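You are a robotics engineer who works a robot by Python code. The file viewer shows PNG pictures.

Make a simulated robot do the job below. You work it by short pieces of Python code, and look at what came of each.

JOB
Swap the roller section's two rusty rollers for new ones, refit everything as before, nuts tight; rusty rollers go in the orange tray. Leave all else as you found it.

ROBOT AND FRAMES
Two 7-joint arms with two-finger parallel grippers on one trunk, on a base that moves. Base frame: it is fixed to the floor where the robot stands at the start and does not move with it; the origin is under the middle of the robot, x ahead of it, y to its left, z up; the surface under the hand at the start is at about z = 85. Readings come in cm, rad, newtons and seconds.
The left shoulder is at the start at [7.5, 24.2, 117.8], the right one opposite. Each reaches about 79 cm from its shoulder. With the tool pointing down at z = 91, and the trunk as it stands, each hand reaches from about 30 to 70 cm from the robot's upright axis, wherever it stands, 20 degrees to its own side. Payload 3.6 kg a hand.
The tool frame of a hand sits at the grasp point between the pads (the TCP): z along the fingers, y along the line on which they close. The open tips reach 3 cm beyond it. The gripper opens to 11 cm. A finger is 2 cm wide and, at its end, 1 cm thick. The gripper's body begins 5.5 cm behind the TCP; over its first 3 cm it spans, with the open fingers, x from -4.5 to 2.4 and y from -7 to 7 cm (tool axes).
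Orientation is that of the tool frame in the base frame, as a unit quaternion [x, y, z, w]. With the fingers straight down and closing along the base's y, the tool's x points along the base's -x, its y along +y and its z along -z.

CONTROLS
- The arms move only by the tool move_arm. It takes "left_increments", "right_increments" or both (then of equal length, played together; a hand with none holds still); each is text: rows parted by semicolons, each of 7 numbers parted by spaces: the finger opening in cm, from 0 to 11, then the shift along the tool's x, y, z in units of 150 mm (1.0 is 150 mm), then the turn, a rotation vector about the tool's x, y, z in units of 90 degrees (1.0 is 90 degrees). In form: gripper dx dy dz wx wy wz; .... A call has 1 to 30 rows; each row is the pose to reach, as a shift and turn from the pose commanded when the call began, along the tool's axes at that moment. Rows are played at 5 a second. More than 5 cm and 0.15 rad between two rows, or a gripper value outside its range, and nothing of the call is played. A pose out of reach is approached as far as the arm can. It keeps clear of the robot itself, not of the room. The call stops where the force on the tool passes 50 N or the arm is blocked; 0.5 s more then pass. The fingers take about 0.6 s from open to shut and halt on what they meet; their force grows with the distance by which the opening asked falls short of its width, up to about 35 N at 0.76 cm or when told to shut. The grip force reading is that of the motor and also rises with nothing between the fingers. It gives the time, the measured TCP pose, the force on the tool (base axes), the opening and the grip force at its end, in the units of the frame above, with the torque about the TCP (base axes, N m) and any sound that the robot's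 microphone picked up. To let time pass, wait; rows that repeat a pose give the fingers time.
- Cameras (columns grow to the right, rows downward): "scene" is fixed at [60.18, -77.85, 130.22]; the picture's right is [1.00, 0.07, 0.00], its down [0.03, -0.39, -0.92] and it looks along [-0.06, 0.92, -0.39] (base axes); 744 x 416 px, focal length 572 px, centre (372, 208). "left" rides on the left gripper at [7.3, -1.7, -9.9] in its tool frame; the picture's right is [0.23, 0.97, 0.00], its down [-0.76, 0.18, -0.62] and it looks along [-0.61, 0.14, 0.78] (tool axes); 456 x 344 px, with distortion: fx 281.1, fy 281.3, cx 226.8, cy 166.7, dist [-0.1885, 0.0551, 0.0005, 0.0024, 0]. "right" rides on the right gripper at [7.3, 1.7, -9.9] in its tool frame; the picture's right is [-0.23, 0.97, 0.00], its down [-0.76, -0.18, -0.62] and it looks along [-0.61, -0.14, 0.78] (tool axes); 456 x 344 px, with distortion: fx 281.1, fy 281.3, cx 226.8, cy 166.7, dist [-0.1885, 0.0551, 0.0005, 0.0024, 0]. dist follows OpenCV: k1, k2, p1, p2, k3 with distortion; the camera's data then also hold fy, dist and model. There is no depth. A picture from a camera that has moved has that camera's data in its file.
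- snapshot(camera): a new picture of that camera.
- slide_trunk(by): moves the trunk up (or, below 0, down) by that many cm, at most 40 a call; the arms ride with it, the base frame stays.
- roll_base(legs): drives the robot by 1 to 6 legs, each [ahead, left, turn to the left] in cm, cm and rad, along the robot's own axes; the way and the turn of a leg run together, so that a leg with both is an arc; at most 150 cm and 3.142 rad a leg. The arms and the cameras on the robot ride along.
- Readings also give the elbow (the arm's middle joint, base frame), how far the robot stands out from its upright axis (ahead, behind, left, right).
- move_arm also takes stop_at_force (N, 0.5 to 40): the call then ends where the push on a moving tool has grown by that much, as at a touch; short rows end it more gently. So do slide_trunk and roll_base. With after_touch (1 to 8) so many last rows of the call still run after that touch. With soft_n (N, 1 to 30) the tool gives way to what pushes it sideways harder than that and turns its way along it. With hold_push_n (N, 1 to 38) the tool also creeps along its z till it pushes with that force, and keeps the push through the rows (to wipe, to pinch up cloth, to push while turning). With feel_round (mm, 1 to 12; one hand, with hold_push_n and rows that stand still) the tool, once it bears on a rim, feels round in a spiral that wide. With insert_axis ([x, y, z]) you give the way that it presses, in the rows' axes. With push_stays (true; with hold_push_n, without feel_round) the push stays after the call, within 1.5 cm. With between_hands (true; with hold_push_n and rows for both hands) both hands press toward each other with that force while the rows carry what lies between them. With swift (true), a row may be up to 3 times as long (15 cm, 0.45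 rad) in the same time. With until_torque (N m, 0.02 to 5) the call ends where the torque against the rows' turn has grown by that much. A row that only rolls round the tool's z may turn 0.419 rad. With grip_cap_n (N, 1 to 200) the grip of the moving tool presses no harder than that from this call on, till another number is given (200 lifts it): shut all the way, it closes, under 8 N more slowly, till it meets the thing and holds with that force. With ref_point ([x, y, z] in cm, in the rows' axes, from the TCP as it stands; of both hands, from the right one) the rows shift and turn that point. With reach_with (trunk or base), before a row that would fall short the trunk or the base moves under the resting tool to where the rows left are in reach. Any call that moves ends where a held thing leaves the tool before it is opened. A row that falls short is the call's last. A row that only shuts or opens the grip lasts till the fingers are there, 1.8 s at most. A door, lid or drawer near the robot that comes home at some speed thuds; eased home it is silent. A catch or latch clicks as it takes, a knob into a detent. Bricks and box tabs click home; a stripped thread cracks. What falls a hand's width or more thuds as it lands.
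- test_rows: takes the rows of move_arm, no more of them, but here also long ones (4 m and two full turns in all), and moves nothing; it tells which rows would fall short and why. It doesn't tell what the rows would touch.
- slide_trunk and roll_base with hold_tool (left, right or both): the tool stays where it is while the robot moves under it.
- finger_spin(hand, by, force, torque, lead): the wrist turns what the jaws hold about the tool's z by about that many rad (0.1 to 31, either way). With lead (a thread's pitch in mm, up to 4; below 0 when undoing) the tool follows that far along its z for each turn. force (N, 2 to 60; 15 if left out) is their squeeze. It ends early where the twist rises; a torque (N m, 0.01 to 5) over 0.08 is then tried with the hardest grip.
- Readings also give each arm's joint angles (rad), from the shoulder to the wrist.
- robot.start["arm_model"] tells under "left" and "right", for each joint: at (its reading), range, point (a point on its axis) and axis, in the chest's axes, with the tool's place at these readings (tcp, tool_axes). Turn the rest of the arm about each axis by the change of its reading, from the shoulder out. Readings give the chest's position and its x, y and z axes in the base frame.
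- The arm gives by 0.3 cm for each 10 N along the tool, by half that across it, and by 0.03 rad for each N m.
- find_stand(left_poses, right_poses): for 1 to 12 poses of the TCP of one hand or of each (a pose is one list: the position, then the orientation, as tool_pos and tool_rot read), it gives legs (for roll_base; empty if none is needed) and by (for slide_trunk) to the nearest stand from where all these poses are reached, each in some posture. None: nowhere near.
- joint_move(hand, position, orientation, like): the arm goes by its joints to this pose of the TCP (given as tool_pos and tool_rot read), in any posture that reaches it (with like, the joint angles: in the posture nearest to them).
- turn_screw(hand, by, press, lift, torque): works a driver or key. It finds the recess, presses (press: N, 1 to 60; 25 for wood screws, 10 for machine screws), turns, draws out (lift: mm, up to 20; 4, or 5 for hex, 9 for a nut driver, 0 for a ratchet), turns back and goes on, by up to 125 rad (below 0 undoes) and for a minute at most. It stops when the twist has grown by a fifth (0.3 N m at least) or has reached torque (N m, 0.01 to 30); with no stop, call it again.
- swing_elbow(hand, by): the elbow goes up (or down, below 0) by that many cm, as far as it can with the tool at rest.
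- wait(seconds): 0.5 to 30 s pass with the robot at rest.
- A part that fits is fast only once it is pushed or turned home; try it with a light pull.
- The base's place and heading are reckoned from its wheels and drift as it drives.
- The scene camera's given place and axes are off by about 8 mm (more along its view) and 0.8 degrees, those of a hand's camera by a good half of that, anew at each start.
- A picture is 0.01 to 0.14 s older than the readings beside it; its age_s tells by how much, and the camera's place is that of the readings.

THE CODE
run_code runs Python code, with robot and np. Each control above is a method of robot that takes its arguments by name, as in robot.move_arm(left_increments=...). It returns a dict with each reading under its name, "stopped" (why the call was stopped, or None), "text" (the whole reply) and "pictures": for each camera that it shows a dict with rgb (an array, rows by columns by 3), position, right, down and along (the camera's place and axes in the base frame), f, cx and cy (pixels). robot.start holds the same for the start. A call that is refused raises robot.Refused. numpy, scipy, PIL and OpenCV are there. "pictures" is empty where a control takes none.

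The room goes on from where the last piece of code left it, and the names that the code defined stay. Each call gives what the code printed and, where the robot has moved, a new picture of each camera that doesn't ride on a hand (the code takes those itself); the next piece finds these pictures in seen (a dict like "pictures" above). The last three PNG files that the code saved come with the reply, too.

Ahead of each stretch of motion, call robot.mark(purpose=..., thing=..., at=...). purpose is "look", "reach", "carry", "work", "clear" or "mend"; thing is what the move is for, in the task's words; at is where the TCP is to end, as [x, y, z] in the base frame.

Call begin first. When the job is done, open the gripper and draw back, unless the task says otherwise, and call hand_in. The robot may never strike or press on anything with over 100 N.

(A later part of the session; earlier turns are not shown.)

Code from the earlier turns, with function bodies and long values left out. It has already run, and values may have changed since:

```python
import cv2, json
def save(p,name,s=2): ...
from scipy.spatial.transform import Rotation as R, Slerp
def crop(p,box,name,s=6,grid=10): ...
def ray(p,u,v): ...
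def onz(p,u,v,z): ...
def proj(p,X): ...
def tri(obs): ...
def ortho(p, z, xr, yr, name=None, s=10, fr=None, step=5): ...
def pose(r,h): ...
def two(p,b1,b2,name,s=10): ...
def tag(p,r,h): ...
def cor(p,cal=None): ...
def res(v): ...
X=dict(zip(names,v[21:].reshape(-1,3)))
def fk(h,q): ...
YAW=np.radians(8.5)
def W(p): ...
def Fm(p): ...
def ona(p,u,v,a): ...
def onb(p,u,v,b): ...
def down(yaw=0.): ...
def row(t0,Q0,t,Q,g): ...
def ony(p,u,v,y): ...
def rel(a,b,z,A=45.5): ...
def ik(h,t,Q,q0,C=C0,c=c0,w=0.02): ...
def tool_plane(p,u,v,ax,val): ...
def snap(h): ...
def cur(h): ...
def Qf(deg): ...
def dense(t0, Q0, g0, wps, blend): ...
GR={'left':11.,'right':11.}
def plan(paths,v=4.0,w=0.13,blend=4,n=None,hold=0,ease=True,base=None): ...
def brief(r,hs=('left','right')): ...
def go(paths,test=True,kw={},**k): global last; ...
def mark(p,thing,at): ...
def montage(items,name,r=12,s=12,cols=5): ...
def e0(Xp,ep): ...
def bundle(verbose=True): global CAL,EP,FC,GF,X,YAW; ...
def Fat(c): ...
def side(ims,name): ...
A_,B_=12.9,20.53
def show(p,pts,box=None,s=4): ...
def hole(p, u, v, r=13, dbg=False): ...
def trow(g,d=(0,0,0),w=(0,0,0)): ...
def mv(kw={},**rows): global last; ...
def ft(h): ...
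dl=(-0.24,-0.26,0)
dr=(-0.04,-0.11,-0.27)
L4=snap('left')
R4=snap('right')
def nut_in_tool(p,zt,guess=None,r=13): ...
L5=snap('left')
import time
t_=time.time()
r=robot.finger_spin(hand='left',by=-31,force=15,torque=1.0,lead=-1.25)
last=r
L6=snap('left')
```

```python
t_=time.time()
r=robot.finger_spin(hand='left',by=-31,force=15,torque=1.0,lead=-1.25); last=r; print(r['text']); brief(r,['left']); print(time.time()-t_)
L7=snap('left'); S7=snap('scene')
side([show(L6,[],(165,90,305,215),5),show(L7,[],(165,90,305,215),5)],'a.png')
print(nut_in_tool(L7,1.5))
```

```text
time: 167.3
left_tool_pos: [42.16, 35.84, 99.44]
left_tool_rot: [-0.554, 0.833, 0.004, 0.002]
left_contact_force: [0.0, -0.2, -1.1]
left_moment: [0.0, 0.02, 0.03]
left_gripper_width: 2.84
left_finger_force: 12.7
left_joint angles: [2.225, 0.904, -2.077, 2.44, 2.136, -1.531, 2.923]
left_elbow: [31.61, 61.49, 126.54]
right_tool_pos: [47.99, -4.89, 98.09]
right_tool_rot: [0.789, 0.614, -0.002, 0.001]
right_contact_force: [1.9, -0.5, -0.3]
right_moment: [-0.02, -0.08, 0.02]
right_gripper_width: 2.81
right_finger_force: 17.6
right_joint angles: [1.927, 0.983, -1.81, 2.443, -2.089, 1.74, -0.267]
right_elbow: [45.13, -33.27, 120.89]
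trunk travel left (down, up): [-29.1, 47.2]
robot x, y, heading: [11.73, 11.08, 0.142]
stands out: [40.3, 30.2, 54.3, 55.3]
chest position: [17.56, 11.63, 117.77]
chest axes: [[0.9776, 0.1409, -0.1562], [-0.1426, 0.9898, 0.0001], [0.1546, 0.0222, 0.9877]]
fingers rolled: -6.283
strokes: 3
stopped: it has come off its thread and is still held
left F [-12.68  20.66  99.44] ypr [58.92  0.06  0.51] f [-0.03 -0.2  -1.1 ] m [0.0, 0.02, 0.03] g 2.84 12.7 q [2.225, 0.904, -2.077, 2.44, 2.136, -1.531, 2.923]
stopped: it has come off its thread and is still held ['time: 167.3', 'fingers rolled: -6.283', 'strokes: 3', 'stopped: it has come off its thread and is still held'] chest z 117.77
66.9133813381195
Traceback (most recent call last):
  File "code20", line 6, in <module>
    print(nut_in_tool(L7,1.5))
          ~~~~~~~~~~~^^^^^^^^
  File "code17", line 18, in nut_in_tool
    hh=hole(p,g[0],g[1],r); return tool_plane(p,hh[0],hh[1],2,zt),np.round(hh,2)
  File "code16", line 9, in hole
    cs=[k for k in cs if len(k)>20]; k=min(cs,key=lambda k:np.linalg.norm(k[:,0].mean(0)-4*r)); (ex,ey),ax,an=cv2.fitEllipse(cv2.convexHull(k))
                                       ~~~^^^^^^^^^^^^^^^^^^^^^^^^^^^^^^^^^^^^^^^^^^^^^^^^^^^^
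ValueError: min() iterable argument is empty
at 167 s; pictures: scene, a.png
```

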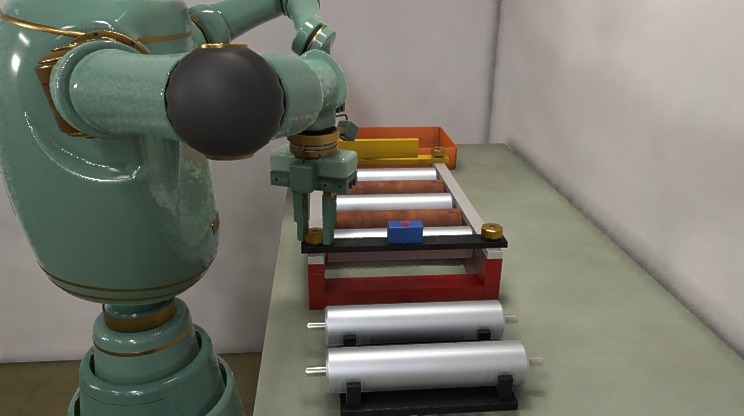

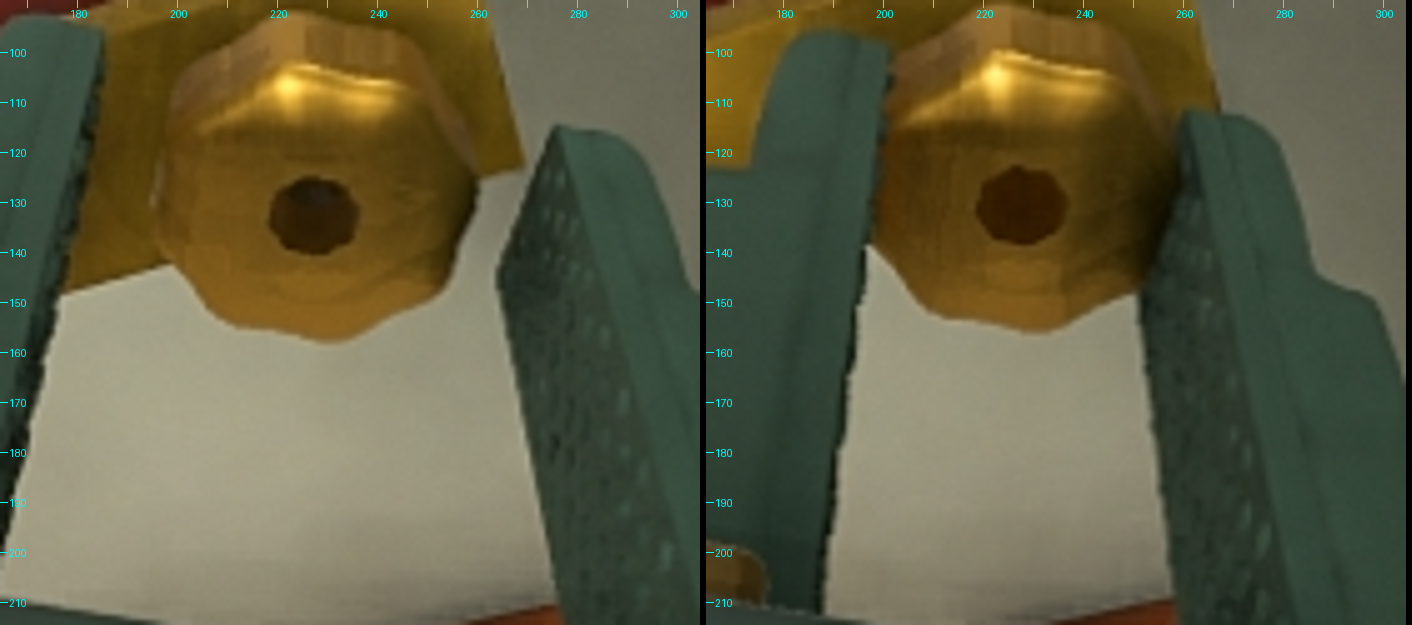

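```python
mark('work','near right nut',W([-A_,-B_,99.3]))
S7=snap('scene')
r=robot.finger_spin(hand='right',by=-31,force=18,torque=1.0,lead=-1.2); last=r; brief(r,['right'])
R5=snap('right'); S8=snap('scene')
side([show(R4,[],(150,90,290,215),5),show(R5,[],(150,90,290,215),5)],'a.png')
side([show(S7,[],(285,205,345,265),11),show(S8,[],(285,205,345,265),11)],'b.png')
```

```text
right F [-12.91 -20.54  98.49] ypr [27.92 -0.07 -0.22] f [ 0.14 -0.42 -0.1 ] m [0.01, 0.0, -0.04] g 4.44 0.0 q [1.915, 0.995, -1.775, 2.447, -2.087, 1.766, -2.738]
stopped: None ['time: 239.4', 'fingers rolled: -18.151', 'strokes: 7'] chest z 117.77
at 239 s; pictures: scene, a.png, b.png
```

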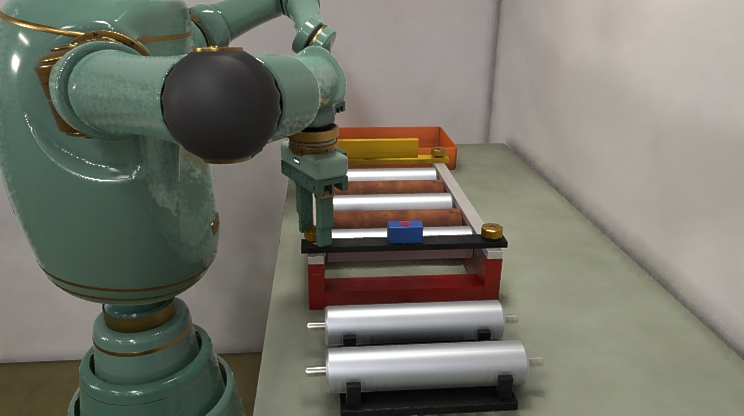

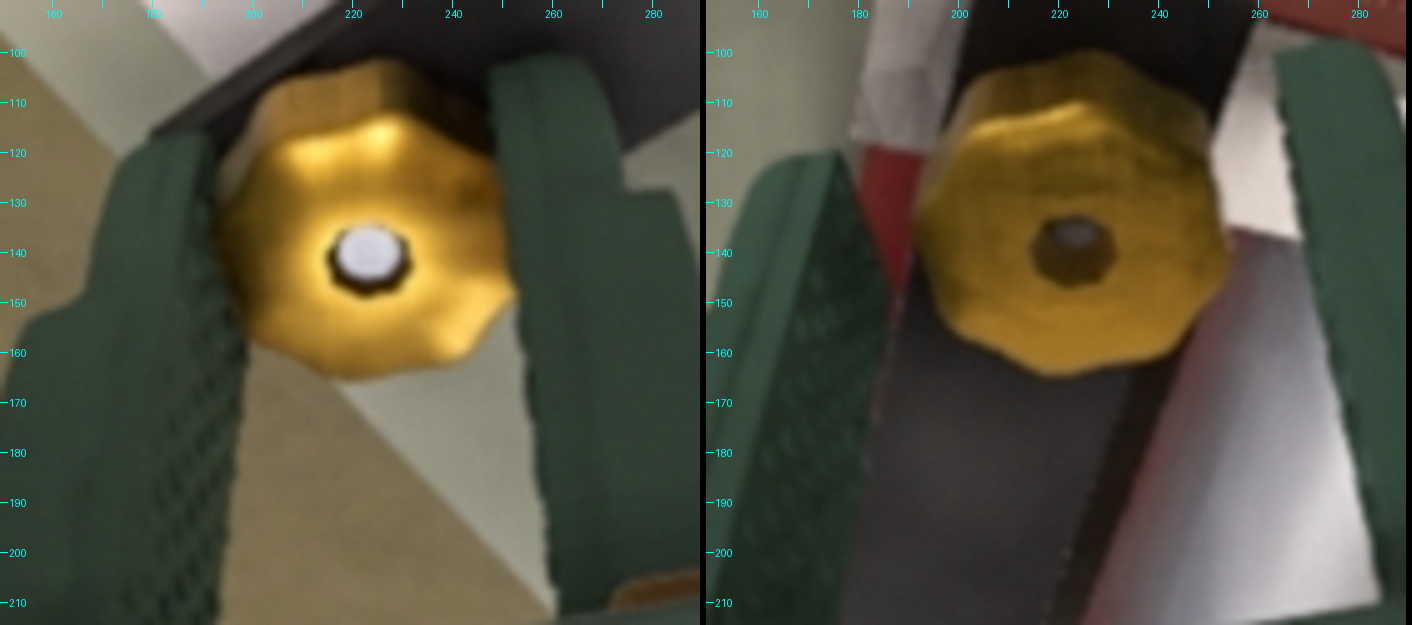

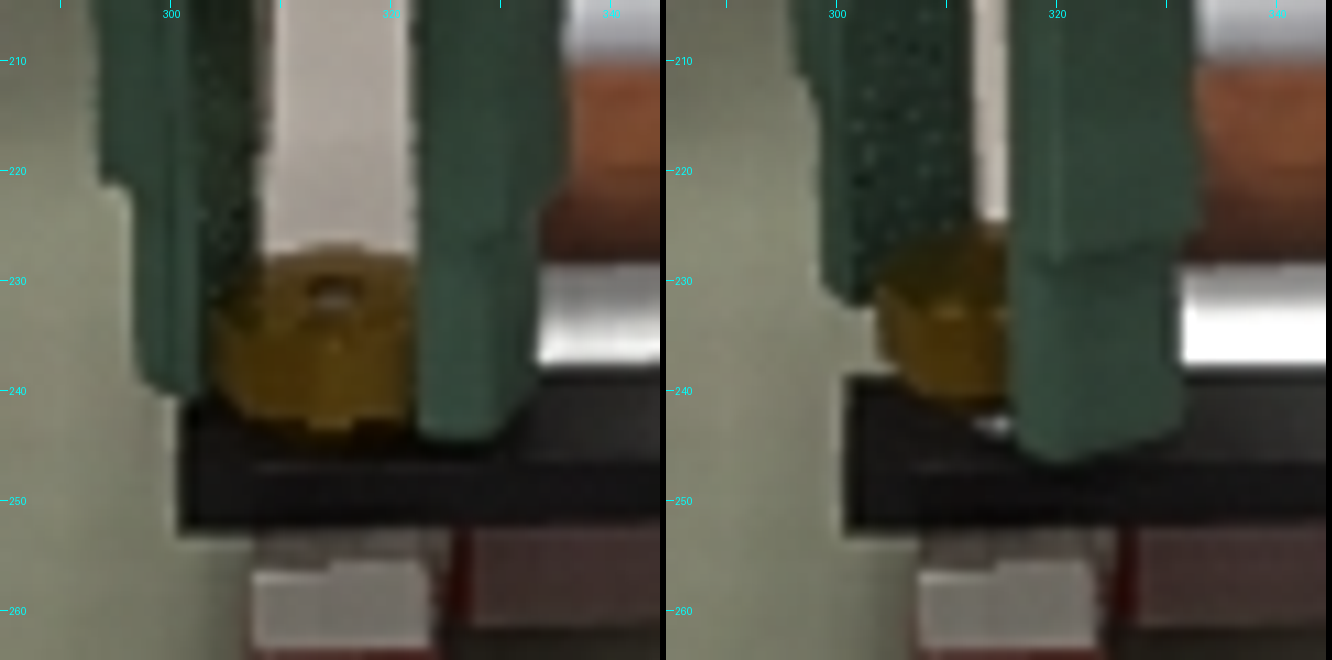

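```python
r=robot.finger_spin(hand='right',by=-31,force=15,torque=1.0,lead=-1.0); last=r; brief(r,['right'])
R6=snap('right'); S9=snap('scene')
side([show(R5,[],(150,90,290,215),5),show(R6,[],(150,90,290,215),5)],'a.png')
side([show(S8,[],(285,205,345,265),11),show(S9,[],(285,205,345,265),11)],'b.png')
```

```text
right F [-12.75 -20.5   99.32] ypr [-30.71   0.    -0.  ] f [ 0.53 -1.19 -0.2 ] m [-0.02, 0.03, 0.0] g 2.95 34.8 q [1.777, 1.004, -1.593, 2.443, -2.149, 1.901, -1.777]
stopped: it has come off its thread and is still held ['time: 300.4', 'fingers rolled: -11.537', 'strokes: 6', 'stopped: it has come off its thread and is still held'] chest z 117.77
at 300 s; pictures: scene, a.png, b.png
```

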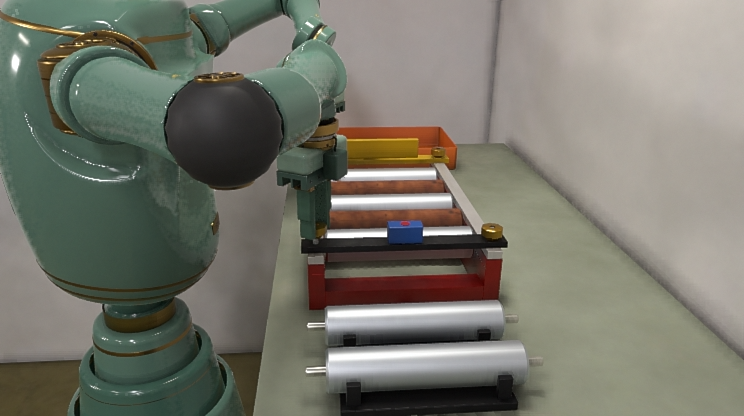

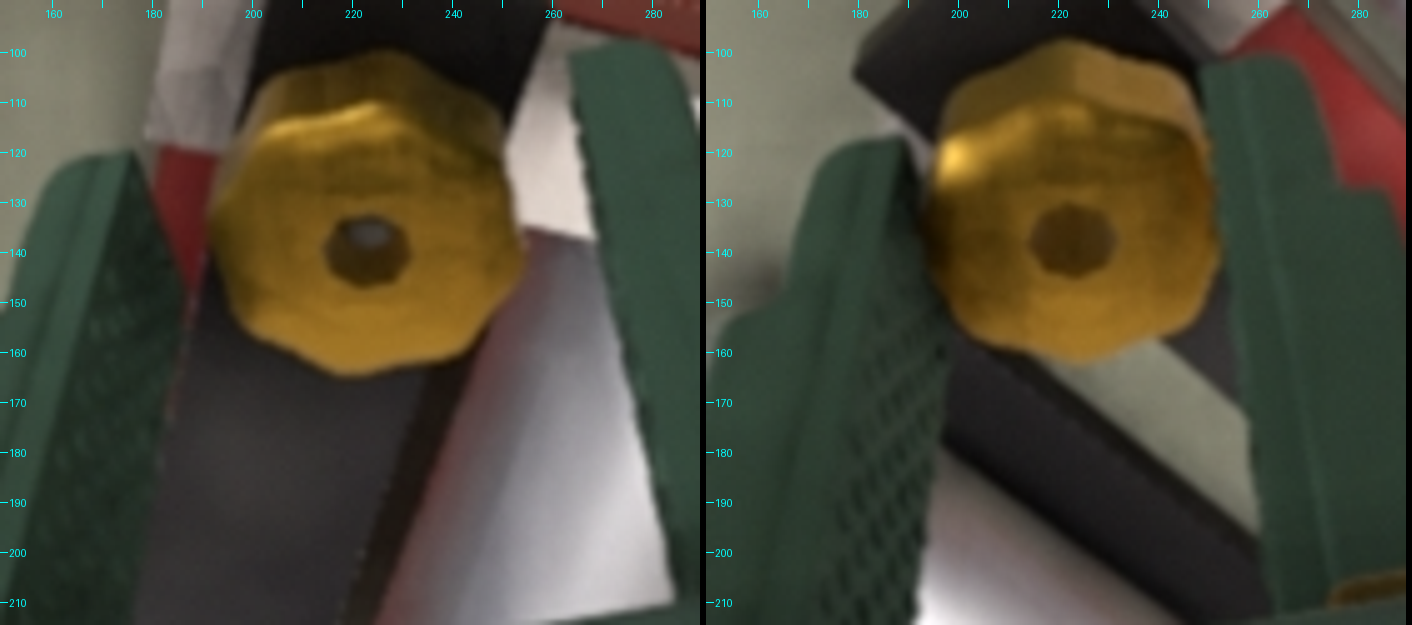

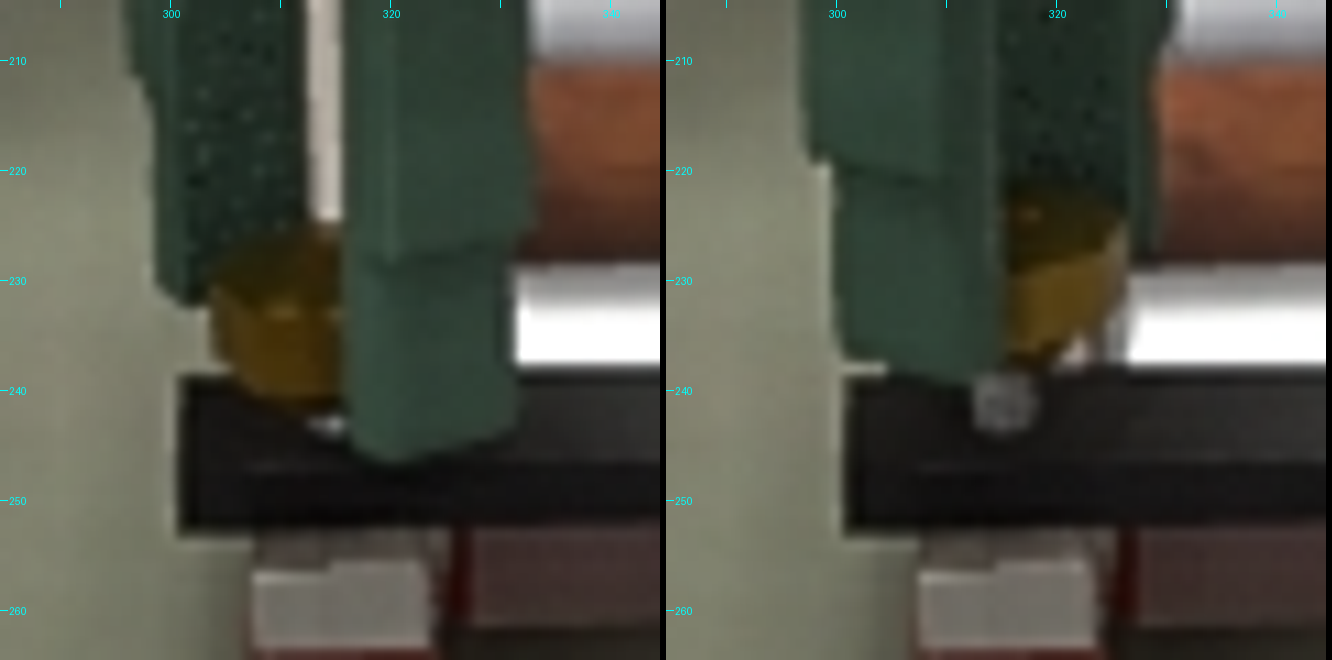

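```python
CMD={h:cur(h) for h in ('left','right')}
def fuse(h,t,Q,k=0.35):
    tm,Qm=cur(h)
    if np.linalg.norm(tm-t)>0.6 or (Q.inv()*Qm).magnitude()>0.03: print(h,'off aim by',tm-t); k=1
    CMD[h]=(t+k*(tm-t),Q*R.from_rotvec(k*(Q.inv()*Qm).as_rotvec()))
def after(r,rows,k=0.35):
    for key,txt in rows.items():
        h=key.split('_')[0]; x=np.array(txt.split(';')[-1].split(),float); t0,Q0=CMD[h]; GR[h]=x[0]
        if r['stopped']: CMD[h]=cur(h)
        else: fuse(h,t0+Q0.apply(x[1:4]*15),Q0*R.from_rotvec(x[4:]*np.pi/2),k)
def brief(r,hs=('left','right')):
    for h in hs:
        t,Q=pose(r,h); e=(Q*Qf(0).inv()).as_euler('zyx',degrees=True)
        print(h,'F',Fm(t),'cmd',Fm(CMD[h][0]),'ypr',e,'f',R.from_euler('z',-YAW).apply(r[h+'_contact_force']),'m',r[h+'_moment'],'g',r[h+'_gripper_width'],r[h+'_finger_force'],'q',r[h+'_joint angles'])
    ex=[l for l in r['text'].split('\n') if not l.startswith(('left_','right_','trunk travel','robot x','stands','chest','left joints','right joints'))]
    print('stopped:',r['stopped'],ex,'chest z',r['chest position'][2])
def go(paths,test=True,kw={},fk_=0.35,**k):
    global last
    rows,g,N=plan(paths,base=CMD,**k)
    if test:
        tt=robot.test_rows(**rows)['text']
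        if 'every row is in reach' not in tt: raise RuntimeError('NOT MOVED '+tt)
    r=robot.move_arm(**rows,**kw); last=r; after(r,rows,fk_); print(N,'rows'); brief(r,list(paths)); return r
def mv(kw={},fk_=0.35,**rows):
    global last
    rr={h+'_increments':';'.join(v) for h,v in rows.items()}
    r=robot.move_arm(**rr,**kw); last=r; after(r,rr,fk_); brief(r,list(rows)); return r
def spin(h,**k):
    global last
    r=robot.finger_spin(hand=h,**k); last=r; CMD[h]=cur(h); GR[h]=r[h+'_gripper_width']; brief(r,[h]); return r
def up(h,dz): return CMD[h][0]+[0,0,dz]
GR['left']=2.3;GR['right']=2.3
PK={'nNL':W([-9,29.5,0]),'nFL':W([4,29.5,0]),'nNR':W([-9,-50.5,0]),'nFR':W([0,-50.5,0])}
def Z(p,z): return np.array([p[0],p[1],z])
mark('carry','near nuts',Z(PK['nNL'],88.8))
ql,qr=CMD['left'][1],CMD['right'][1]
r=go({'left':[(up('left',1.6),ql,None),(up('left',3.2),None,None),(Z(PK['nNL'],102.5),None,None),(Z(PK['nNL'],93),Qf(-22.5),None),(Z(PK['nNL'],89.8),None,None)],
      'right':[(up('right',1.6),qr,None),(up('right',3.2),None,None),(Z(PK['nNR'],102.0),Qf(-90),None),(Z(PK['nNR'],89.7),None,None)]},v=3.2,blend=5)
L8=snap('left');R8=snap('right')
side([show(L8,[],None,2),show(R8,[],None,2)],'a.png')
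```

```text
16 rows
left F [-8.99 29.24 89.82] cmd [-9.   29.41 89.81] ypr [-22.47   0.2    0.26] f [-0.13 -0.18 -0.5 ] m [0.04, 0.0, 0.02] g 2.8 21.7 q [1.782, 1.183, -1.962, 2.248, 1.824, -1.548, 1.155]
right F [ -9.12 -50.75  89.43] cmd [ -9.04 -50.59  89.61] ypr [-89.9   -0.09  -0.07] f [-0.07  0.21 -1.2 ] m [0.01, 0.02, 0.02] g 2.95 35.1 q [1.581, 1.592, -1.717, 1.85, -2.101, 1.529, -1.754]
stopped: None ['time: 304.0'] chest z 117.77
at 304 s; pictures: scene, a.png
```

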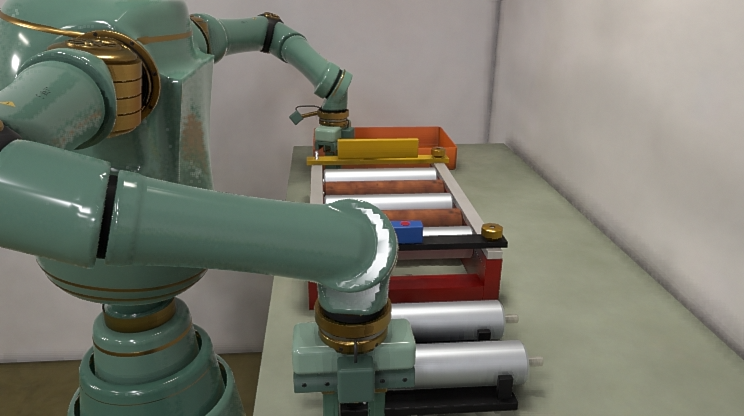

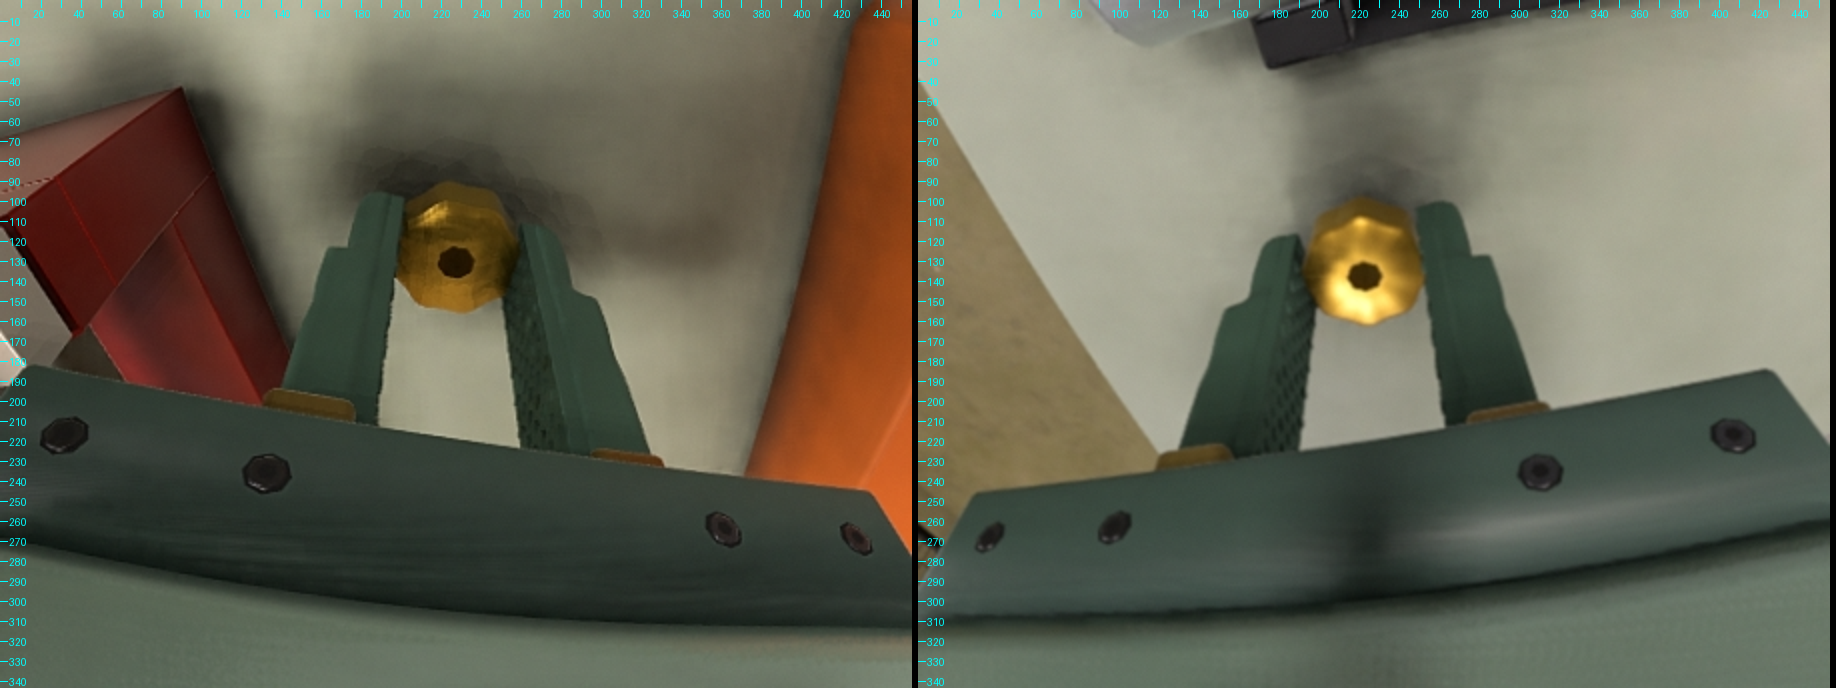

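```python
def touch(h,dz,f=3,step=0.2,hs=None):
    n=int(np.ceil(dz/step)); rows={}
    for k in (hs or [h]):
        d=CMD[k][1].inv().apply([0,0,-1.]); rows[k]=[trow(GR[k],d*dz*(i+1)/n) for i in range(n)]
    return mv(kw=dict(stop_at_force=f),**rows)
r=touch('left',2.0); r=touch('right',1.8)
```

```text
left F [-9.24 29.28 88.71] cmd [-9.24 29.28 88.71] ypr [-22.34   0.2    0.26] f [ 0.21 -0.64  1.  ] m [0.04, 0.0, 0.02] g 2.8 21.8 q [1.752, 1.176, -1.967, 2.239, 1.784, -1.522, 1.152]
stopped: stopped in row 7 (left hand): the force on the tool changed by as much as was asked; the commanded pose now lies on the row's line, as far along as the tool got ['time: 306.0', "stopped in row 7 (left hand): the force on the tool changed by as much as was asked; the commanded pose now lies on the row's line, as far along as the tool got"] chest z 117.77
right F [ -9.19 -50.71  88.55] cmd [ -9.19 -50.71  88.55] ypr [-89.82  -0.09  -0.07] f [ 0.83 -0.53 -1.  ] m [-0.02, -0.01, 0.01] g 2.95 34.9 q [1.562, 1.583, -1.728, 1.838, -2.093, 1.494, -1.74]
stopped: stopped in row 7 (right hand): the force on the tool changed by as much as was asked; the commanded pose now lies on the row's line, as far along as the tool got ['time: 307.8', "stopped in row 7 (right hand): the force on the tool changed by as much as was asked; the commanded pose now lies on the row's line, as far along as the tool got"] chest z 117.77
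at 308 s; pictures: scene
```

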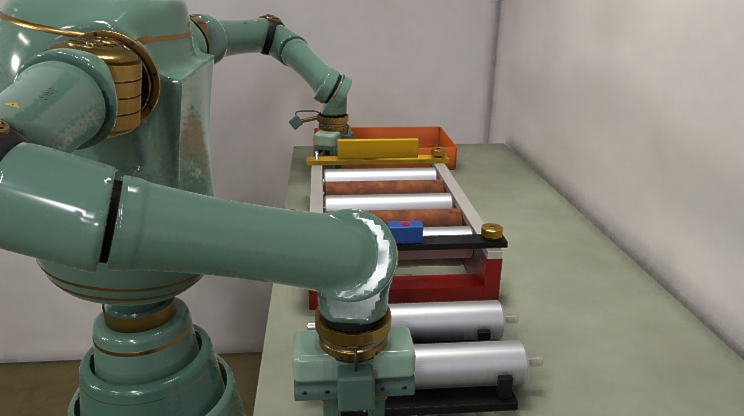

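```python
PKP={'nNL':CMD['left'],'nNR':CMD['right']}
mark('clear','near nuts',CMD['left'][0])
r=mv(left=[trow(4.4),trow(4.4)],right=[trow(4.4),trow(4.4)])
L9=snap('left');R9=snap('right')
mark('reach','far nuts',W([A_,B_,98.05]))
ql,qr=CMD['left'][1],CMD['right'][1]
r=go({'left':[(up('left',3),ql,None),(W([-5,29.5,104]),None,None),(W([A_,B_,106]),Qf(-67.5),None),(W([A_,B_,102]),None,None)],
      'right':[(up('right',3),qr,None),(W([-7,-48,104]),None,None),(W([A_,-B_,106]),Qf(-157.5),None),(W([A_,-B_,102]),None,None)]},v=3.8,blend=5)
L10=snap('left');R10=snap('right')
side([show(L9,[],(165,90,305,215),5),show(R9,[],(150,90,290,215),5)],'a.png')
side([show(L10,[X['nFL']],None,2),show(R10,[X['nFR']],None,2)],'b.png')
side([ortho(cor(L10),96.5,(9.9,15.9),(17.5,23.5),None,110,fr=W,step=1),ortho(cor(R10),96.5,(9.9,15.9),(-23.5,-17.5),None,110,fr=W,step=1)],'c.png')
```

```text
left F [-9.21 29.29 88.69] cmd [-9.23 29.29 88.7 ] ypr [-22.34   0.2    0.26] f [-0.38 -0.55 -0.4 ] m [0.03, 0.01, 0.04] g 4.4 0.0 q [1.751, 1.176, -1.967, 2.238, 1.784, -1.522, 1.152]
right F [ -9.16 -50.71  88.51] cmd [ -9.18 -50.71  88.54] ypr [-89.82  -0.09  -0.07] f [-0.26 -0.37 -1.3 ] m [0.0, 0.0, 0.0] g 4.36 0.1 q [1.56, 1.581, -1.728, 1.836, -2.093, 1.494, -1.74]
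stopped: None ['time: 308.6'] chest z 117.77
16 rows
left F [ 13.04  20.73 101.98] cmd [ 12.95  20.6  101.99] ypr [-67.41  -0.04  -0.16] f [ 0.82  0.08 -0.3 ] m [-0.05, 0.02, -0.01] g 4.4 0.2 q [1.824, 0.532, -1.634, 1.262, 2.283, -1.93, 0.178]
right F [ 12.95 -20.33 102.47] cmd [ 12.92 -20.46 102.16] ypr [-157.48   -0.03   -0.11] f [ 0.06  0.4  -0.3 ] m [0.03, 0.0, 0.02] g 4.36 0.0 q [1.676, 0.524, -1.36, 1.262, -2.423, 2.159, -0.421]
stopped: None ['time: 312.3'] chest z 117.99
at 312 s; pictures: scene, a.png, b.png, c.png
```

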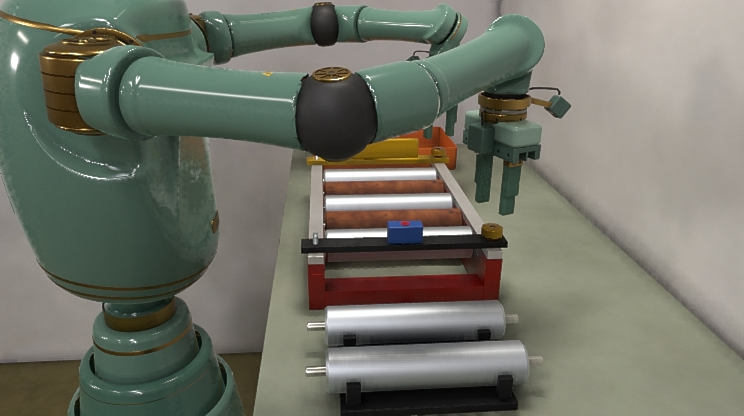

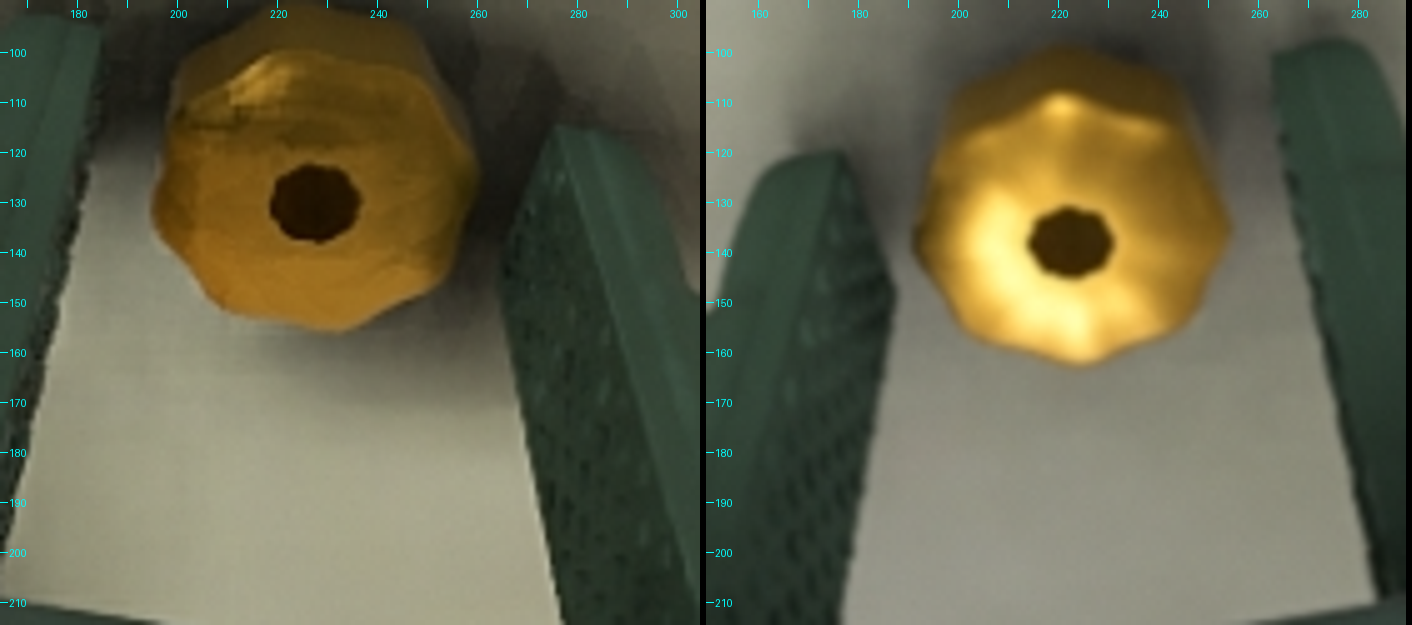

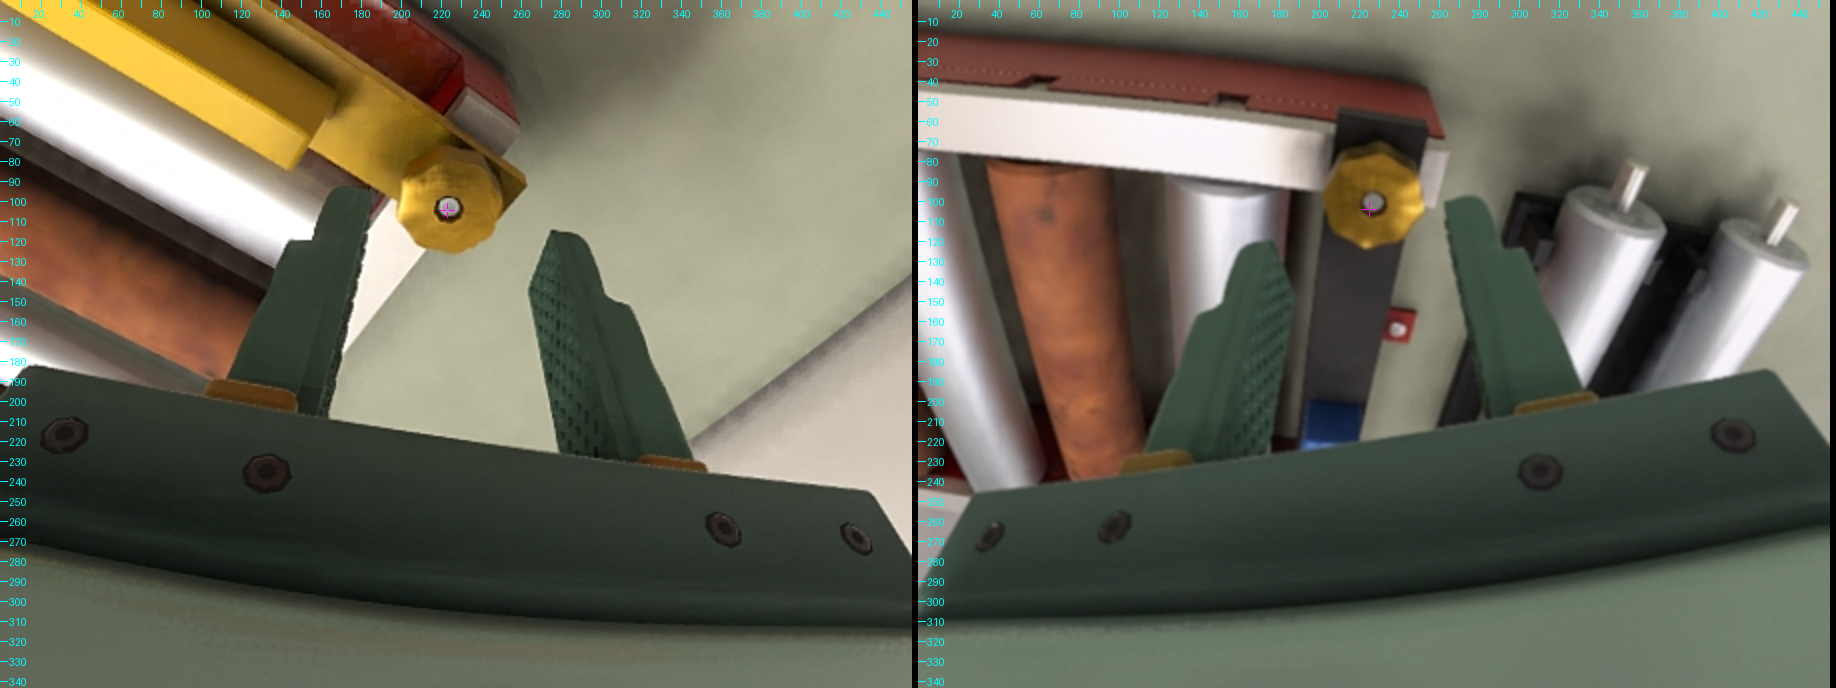

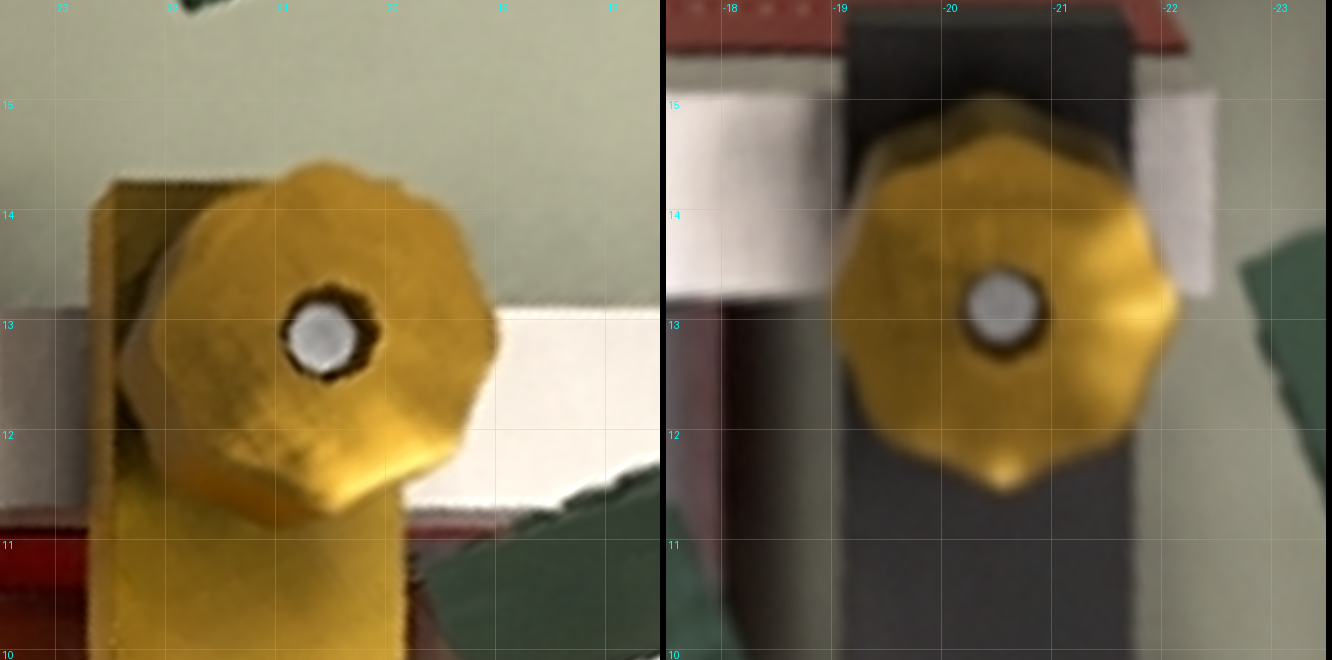

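```python
def hole(p,u,v,r=13):
    # centre of the nut's bore: radial edge search on 'brassness' (R-B), then an ellipse
    from scipy.ndimage import map_coordinates
    c=p['rgb'].astype(float); yel=c[...,0]-c[...,2]
    for it in range(3):
        pts=[]
        for a in np.linspace(0,2*np.pi,40,endpoint=False):
            s=np.arange(1,r,0.2); pr=map_coordinates(yel,[v+s*np.sin(a),u+s*np.cos(a)],order=1)
            g=pr[5:]-pr[:-5]; k=np.argmax(g); w_=np.clip(g-0.6*g[k],0,None)*(abs(np.arange(len(g))-k)<7); sk=(w_@(s[:-5]+.5))/max(w_.sum(),1e-9)
            pts.append([u+sk*np.cos(a),v+sk*np.sin(a)])
        pts=np.array(pts,np.float32); d=np.linalg.norm(pts-pts.mean(0),axis=1); keep=abs(d-np.median(d))<2
        (u,v),ax,an=cv2.fitEllipse(pts[keep])
    return u,v,ax[0],ax[1]
for p in (L4,R4,L9,R9): print(nut_in_tool(p,1.7))
YB={'left':-0.09,'right':-0.14}
tg={}
for h,p,n in (('left',L10,'nFL'),('right',R10,'nFR')):
    u,v=proj(cor(p),X[n]); hh=hole(p,u+(h=='right')*2,v-(h=='right')*3,9); zt=(p['tp'][2]+CMD[h][0][2])/2-96.5
    d=tool_plane(p,hh[0],hh[1],2,zt); d[1]-=YB[h]; print(h,hh,d,Fm(CMD[h][0]+CMD[h][1].apply(d)))
    tg[h]=Z(CMD[h][0]+CMD[h][1].apply(d),98.0)
r=go({'left':[(Z(tg['left'],100.3),Qf(-67.5),4.2),(tg['left'],None,None)],'right':[(Z(tg['right'],100.3),Qf(-157.5),4.2),(tg['right'],None,None)]},v=1.6)
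L11=snap('left');R11=snap('right')
side([show(L11,[X['nFL']],(165,90,305,215),5),show(R11,[X['nFR']],(150,90,290,215),5)],'a.png')
for p in (L11,R11): print(nut_in_tool(p,p['tp'][2]-96.5))
```

```text
(array([-0.09, -0.06,  1.7 ]), array([226.7 , 137.18,  15.22,  17.61]))
(array([-0.15, -0.16,  1.7 ]), array([223.44, 141.53,  13.99,  15.99]))
(array([0.17, 0.01, 1.7 ]), array([227.39, 130.28,  15.15,  17.71]))
(array([-0.04, -0.  ,  1.7 ]), array([222.66, 138.01,  13.67,  16.37]))
left (223.7816925048828, 104.15904235839844, 12.818782806396484, 13.909015655517578) [-0.12 -0.16  5.49] [12.85 20.42 96.51]
right (227.43687438964844, 101.24324798583984, 11.660547256469727, 12.395113945007324) [0.1  0.42 5.82] [ 13.17 -20.81  96.35]
5 rows
left F [13.05 20.4  98.08] cmd [12.92 20.41 98.03] ypr [-67.41   0.21  -0.14] f [1.22 0.02 0.4 ] m [-0.01, -0.01, -0.01] g 4.21 0.1 q [1.745, 0.529, -1.63, 1.267, 2.194, -1.855, 0.152]
right F [ 13.22 -20.93  97.99] cmd [ 13.19 -20.86  98.  ] ypr [-157.48    0.08   -0.14] f [ 0.49 -0.07 -0.2 ] m [-0.03, -0.03, 0.01] g 4.21 0.1 q [1.59, 0.527, -1.353, 1.25, -2.429, 2.068, -0.393]
stopped: None ['time: 313.6'] chest z 117.98
(array([ 0.12, -0.08,  1.58]), array([227.93, 136.77,  15.3 ,  17.53]))
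(array([-0.19, -0.41,  1.49]), array([216.97, 142.88,  13.38,  14.12]))
at 314 s; pictures: scene, a.png
```

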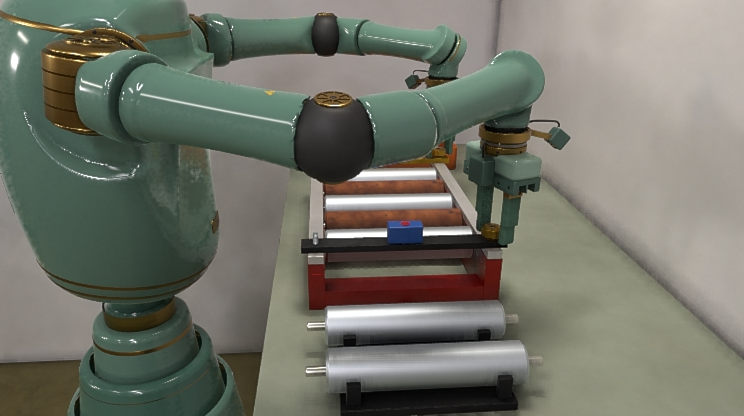

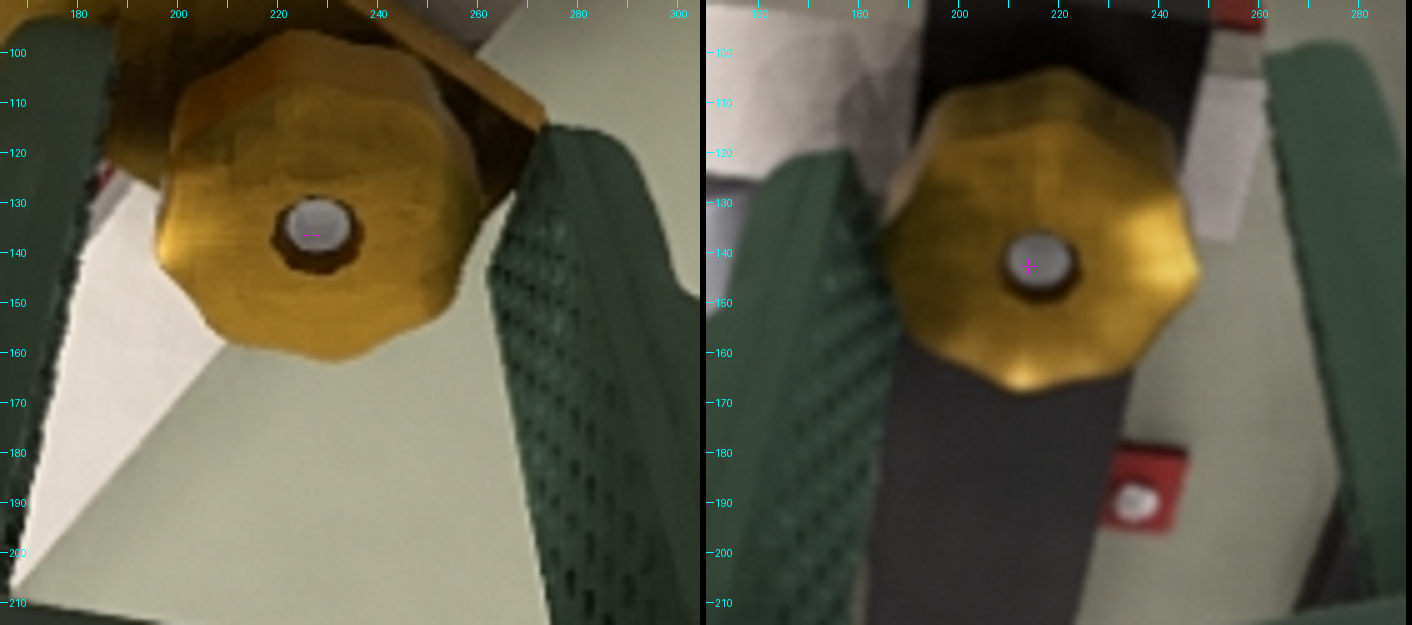

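```python
mark('work','far nuts',W([A_,B_,98.05]))
dl=(0.06,-0.03,0.05);dr=(-0.15,-0.37,-0.03)
r=mv(left=[trow(3.8,dl),trow(2.4,dl),trow(2.4,dl),trow(2.4,dl)],right=[trow(3.8,dr),trow(2.4,dr),trow(2.4,dr),trow(2.4,dr)])
print(ft('left'),ft('right'))
L12=snap('left');R12=snap('right')
side([show(L12,[X['nFL']],(165,90,305,215),5),show(R12,[X['nFR']],(150,90,290,215),5)],'a.png')
for p in (L12,R12): print(nut_in_tool(p,p['tp'][2]-96.5))
```

```text
left F [13.1  20.54 98.12] cmd [12.95 20.49 98.03] ypr [-67.41   0.06  -0.1 ] f [ 0.84  0.18 -0.9 ] m [-0.02, -0.05, 0.0] g 2.82 17.7 q [1.745, 0.529, -1.63, 1.269, 2.19, -1.854, 0.152]
right F [ 12.97 -20.66  98.14] cmd [ 12.93 -20.6   98.07] ypr [-157.37   -0.08    0.14] f [ 1.78  2.47 -0.5 ] m [0.02, 0.08, -0.01] g 2.81 16.9 q [1.583, 0.532, -1.347, 1.272, -2.429, 2.065, -0.377]
stopped: None ['time: 314.7'] chest z 117.98
(array([-0.15,  0.84,  0.9 ]), array([-0.03, -0.04,  0.  ])) (array([ 2.59, -1.59,  0.51]), array([ 0.06, -0.06,  0.01]))
(array([-0.04, -0.08,  1.62]), array([226.79, 137.24,  15.28,  17.28]))
(array([ 0.14, -0.09,  1.64]), array([223.84, 140.83,  13.91,  15.21]))
at 315 s; pictures: scene, a.png
```

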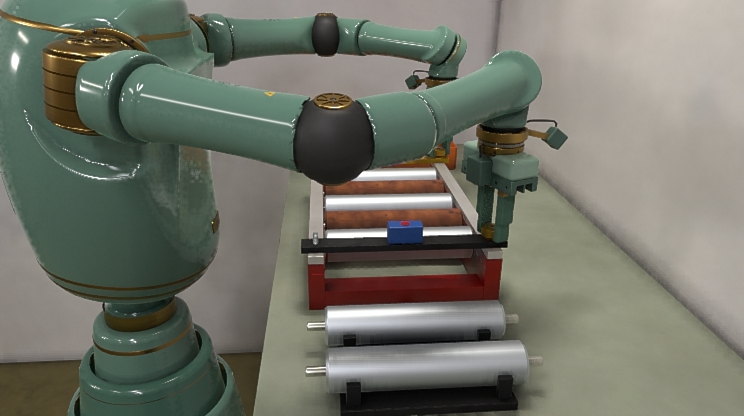

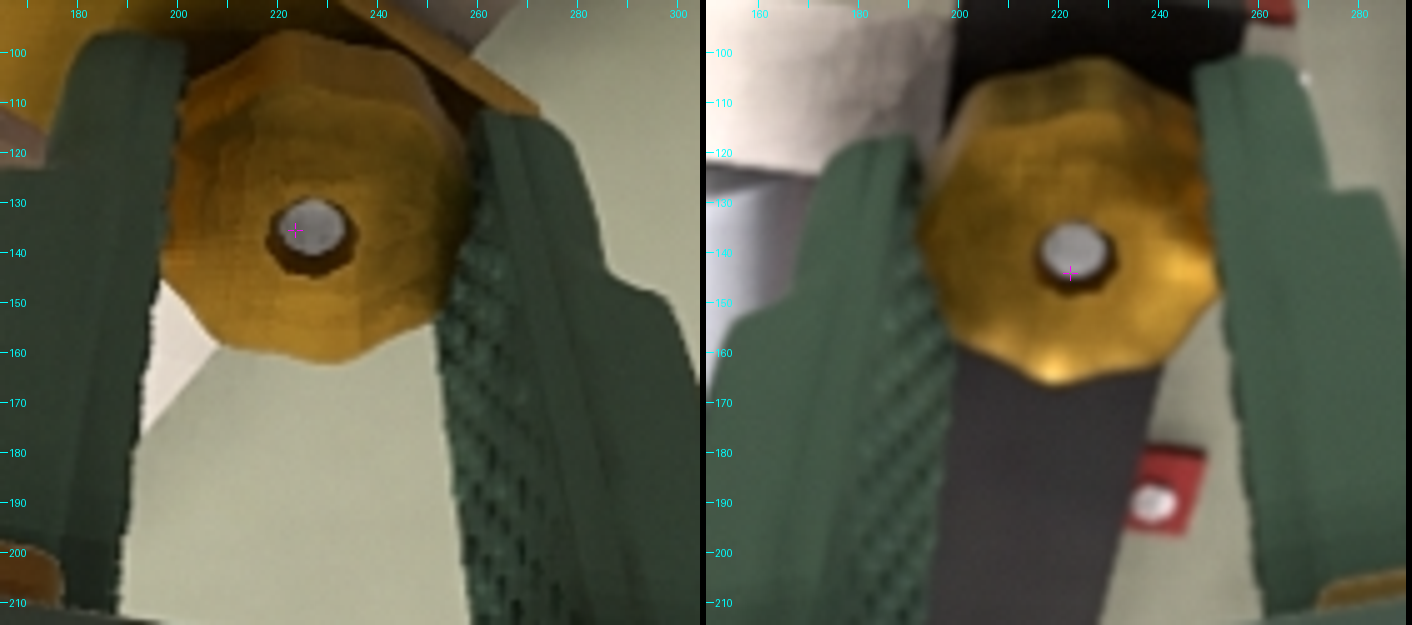

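```python
for nm in ['L','L1','L2','L3','L4','L5','L6','L7','L8','L9','L10','L11','L12','Rr','R1','R2','R3','R4','R5','R6','R8','R9','R10','R11','R12']:
    p=globals()[nm]; Qi=p['tq'].inv(); print(nm,Qi.apply(p['position']-p['tp']),np.round(Qi.apply(p['along'])*100,2),np.round(Qi.apply(p['right'])*100,2))
for i in range(3):
    r=robot.snapshot(camera='right'); print(list(r.keys()),r['pictures']['right']['position'],r.get('right_tool_pos'))
```

```text
L [ 7.29 -1.7  -9.94] [-60.75  13.98  78.19] [22.72 97.39  0.23]
L1 [  7.29  -1.51 -10.07] [-60.65  14.07  78.25] [22.71 97.38  0.1 ]
L2 [ 7.24 -1.59 -9.8 ] [-60.65  14.17  78.23] [22.71 97.38 -0.04]
L3 [  7.3   -1.81 -10.12] [-60.72  13.94  78.23] [22.49 97.44  0.08]
L4 [ 7.28 -1.74 -9.86] [-60.59  14.16  78.28] [22.74 97.38  0.  ]
L5 [ 7.3  -1.75 -9.92] [-60.74  14.18  78.17] [22.7  97.39 -0.03]
L6 [ 7.29 -1.72 -9.93] [-60.55  14.34  78.28] [22.97 97.32 -0.06]
L7 [ 7.47 -1.79 -9.86] [-60.69  14.39  78.16] [22.96 97.33 -0.09]
L8 [ 7.43 -1.62 -9.84] [-60.74  14.29  78.15] [22.81 97.36 -0.07]
L9 [ 7.16 -1.63 -9.84] [-60.65  14.23  78.22] [22.72 97.39 -0.08]
L10 [ 7.38 -1.82 -9.92] [-60.41  14.22  78.4 ] [22.96 97.33  0.02]
L11 [ 7.44 -1.8  -9.94] [-60.6   14.09  78.28] [22.52 97.44 -0.12]
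L12 [ 7.21 -1.75 -9.72] [-60.64  14.33  78.22] [22.86 97.36 -0.12]
Rr [ 7.36  1.76 -9.97] [-60.69 -14.16  78.21] [-22.85  97.35  -0.12]
R1 [  7.24   1.6  -10.  ] [-60.57 -14.26  78.28] [-22.77  97.37   0.11]
R2 [ 7.28  1.78 -9.76] [-60.74 -14.24  78.16] [-22.81  97.37   0.02]
R3 [ 7.27  1.61 -9.92] [-60.75 -14.23  78.15] [-22.67  97.39   0.13]
R4 [ 7.28  1.62 -9.78] [-60.69 -14.24  78.19] [-22.66  97.39   0.14]
R5 [ 7.32  1.59 -9.96] [-60.55 -14.18  78.32] [-22.85  97.35  -0.04]
R6 [ 7.44  1.62 -9.79] [-60.7  -14.38  78.16] [-22.9   97.34   0.11]
R8 [ 7.33  1.65 -9.97] [-60.6  -14.11  78.28] [-22.77  97.37  -0.09]
R9 [ 7.23  1.78 -9.88] [-60.67 -14.21  78.2 ] [-22.84  97.36  -0.04]
R10 [ 7.35  1.76 -9.79] [-60.76 -14.09  78.16] [-22.72  97.39  -0.1 ]
R11 [ 7.28  1.7  -9.99] [-60.92 -14.22  78.01] [-22.66  97.4    0.04]
R12 [ 7.4   1.6  -9.64] [-60.68 -14.07  78.23] [-22.83  97.36  -0.21]
['stopped', 'text', 'taken', 'pictures'] [ 80.69   1.08 107.8 ] None
['stopped', 'text', 'taken', 'pictures'] [ 80.69   1.08 107.8 ] None
['stopped', 'text', 'taken', 'pictures'] [ 80.69   1.08 107.8 ] None
at 315 s; pictures: none, as the robot has not moved
```

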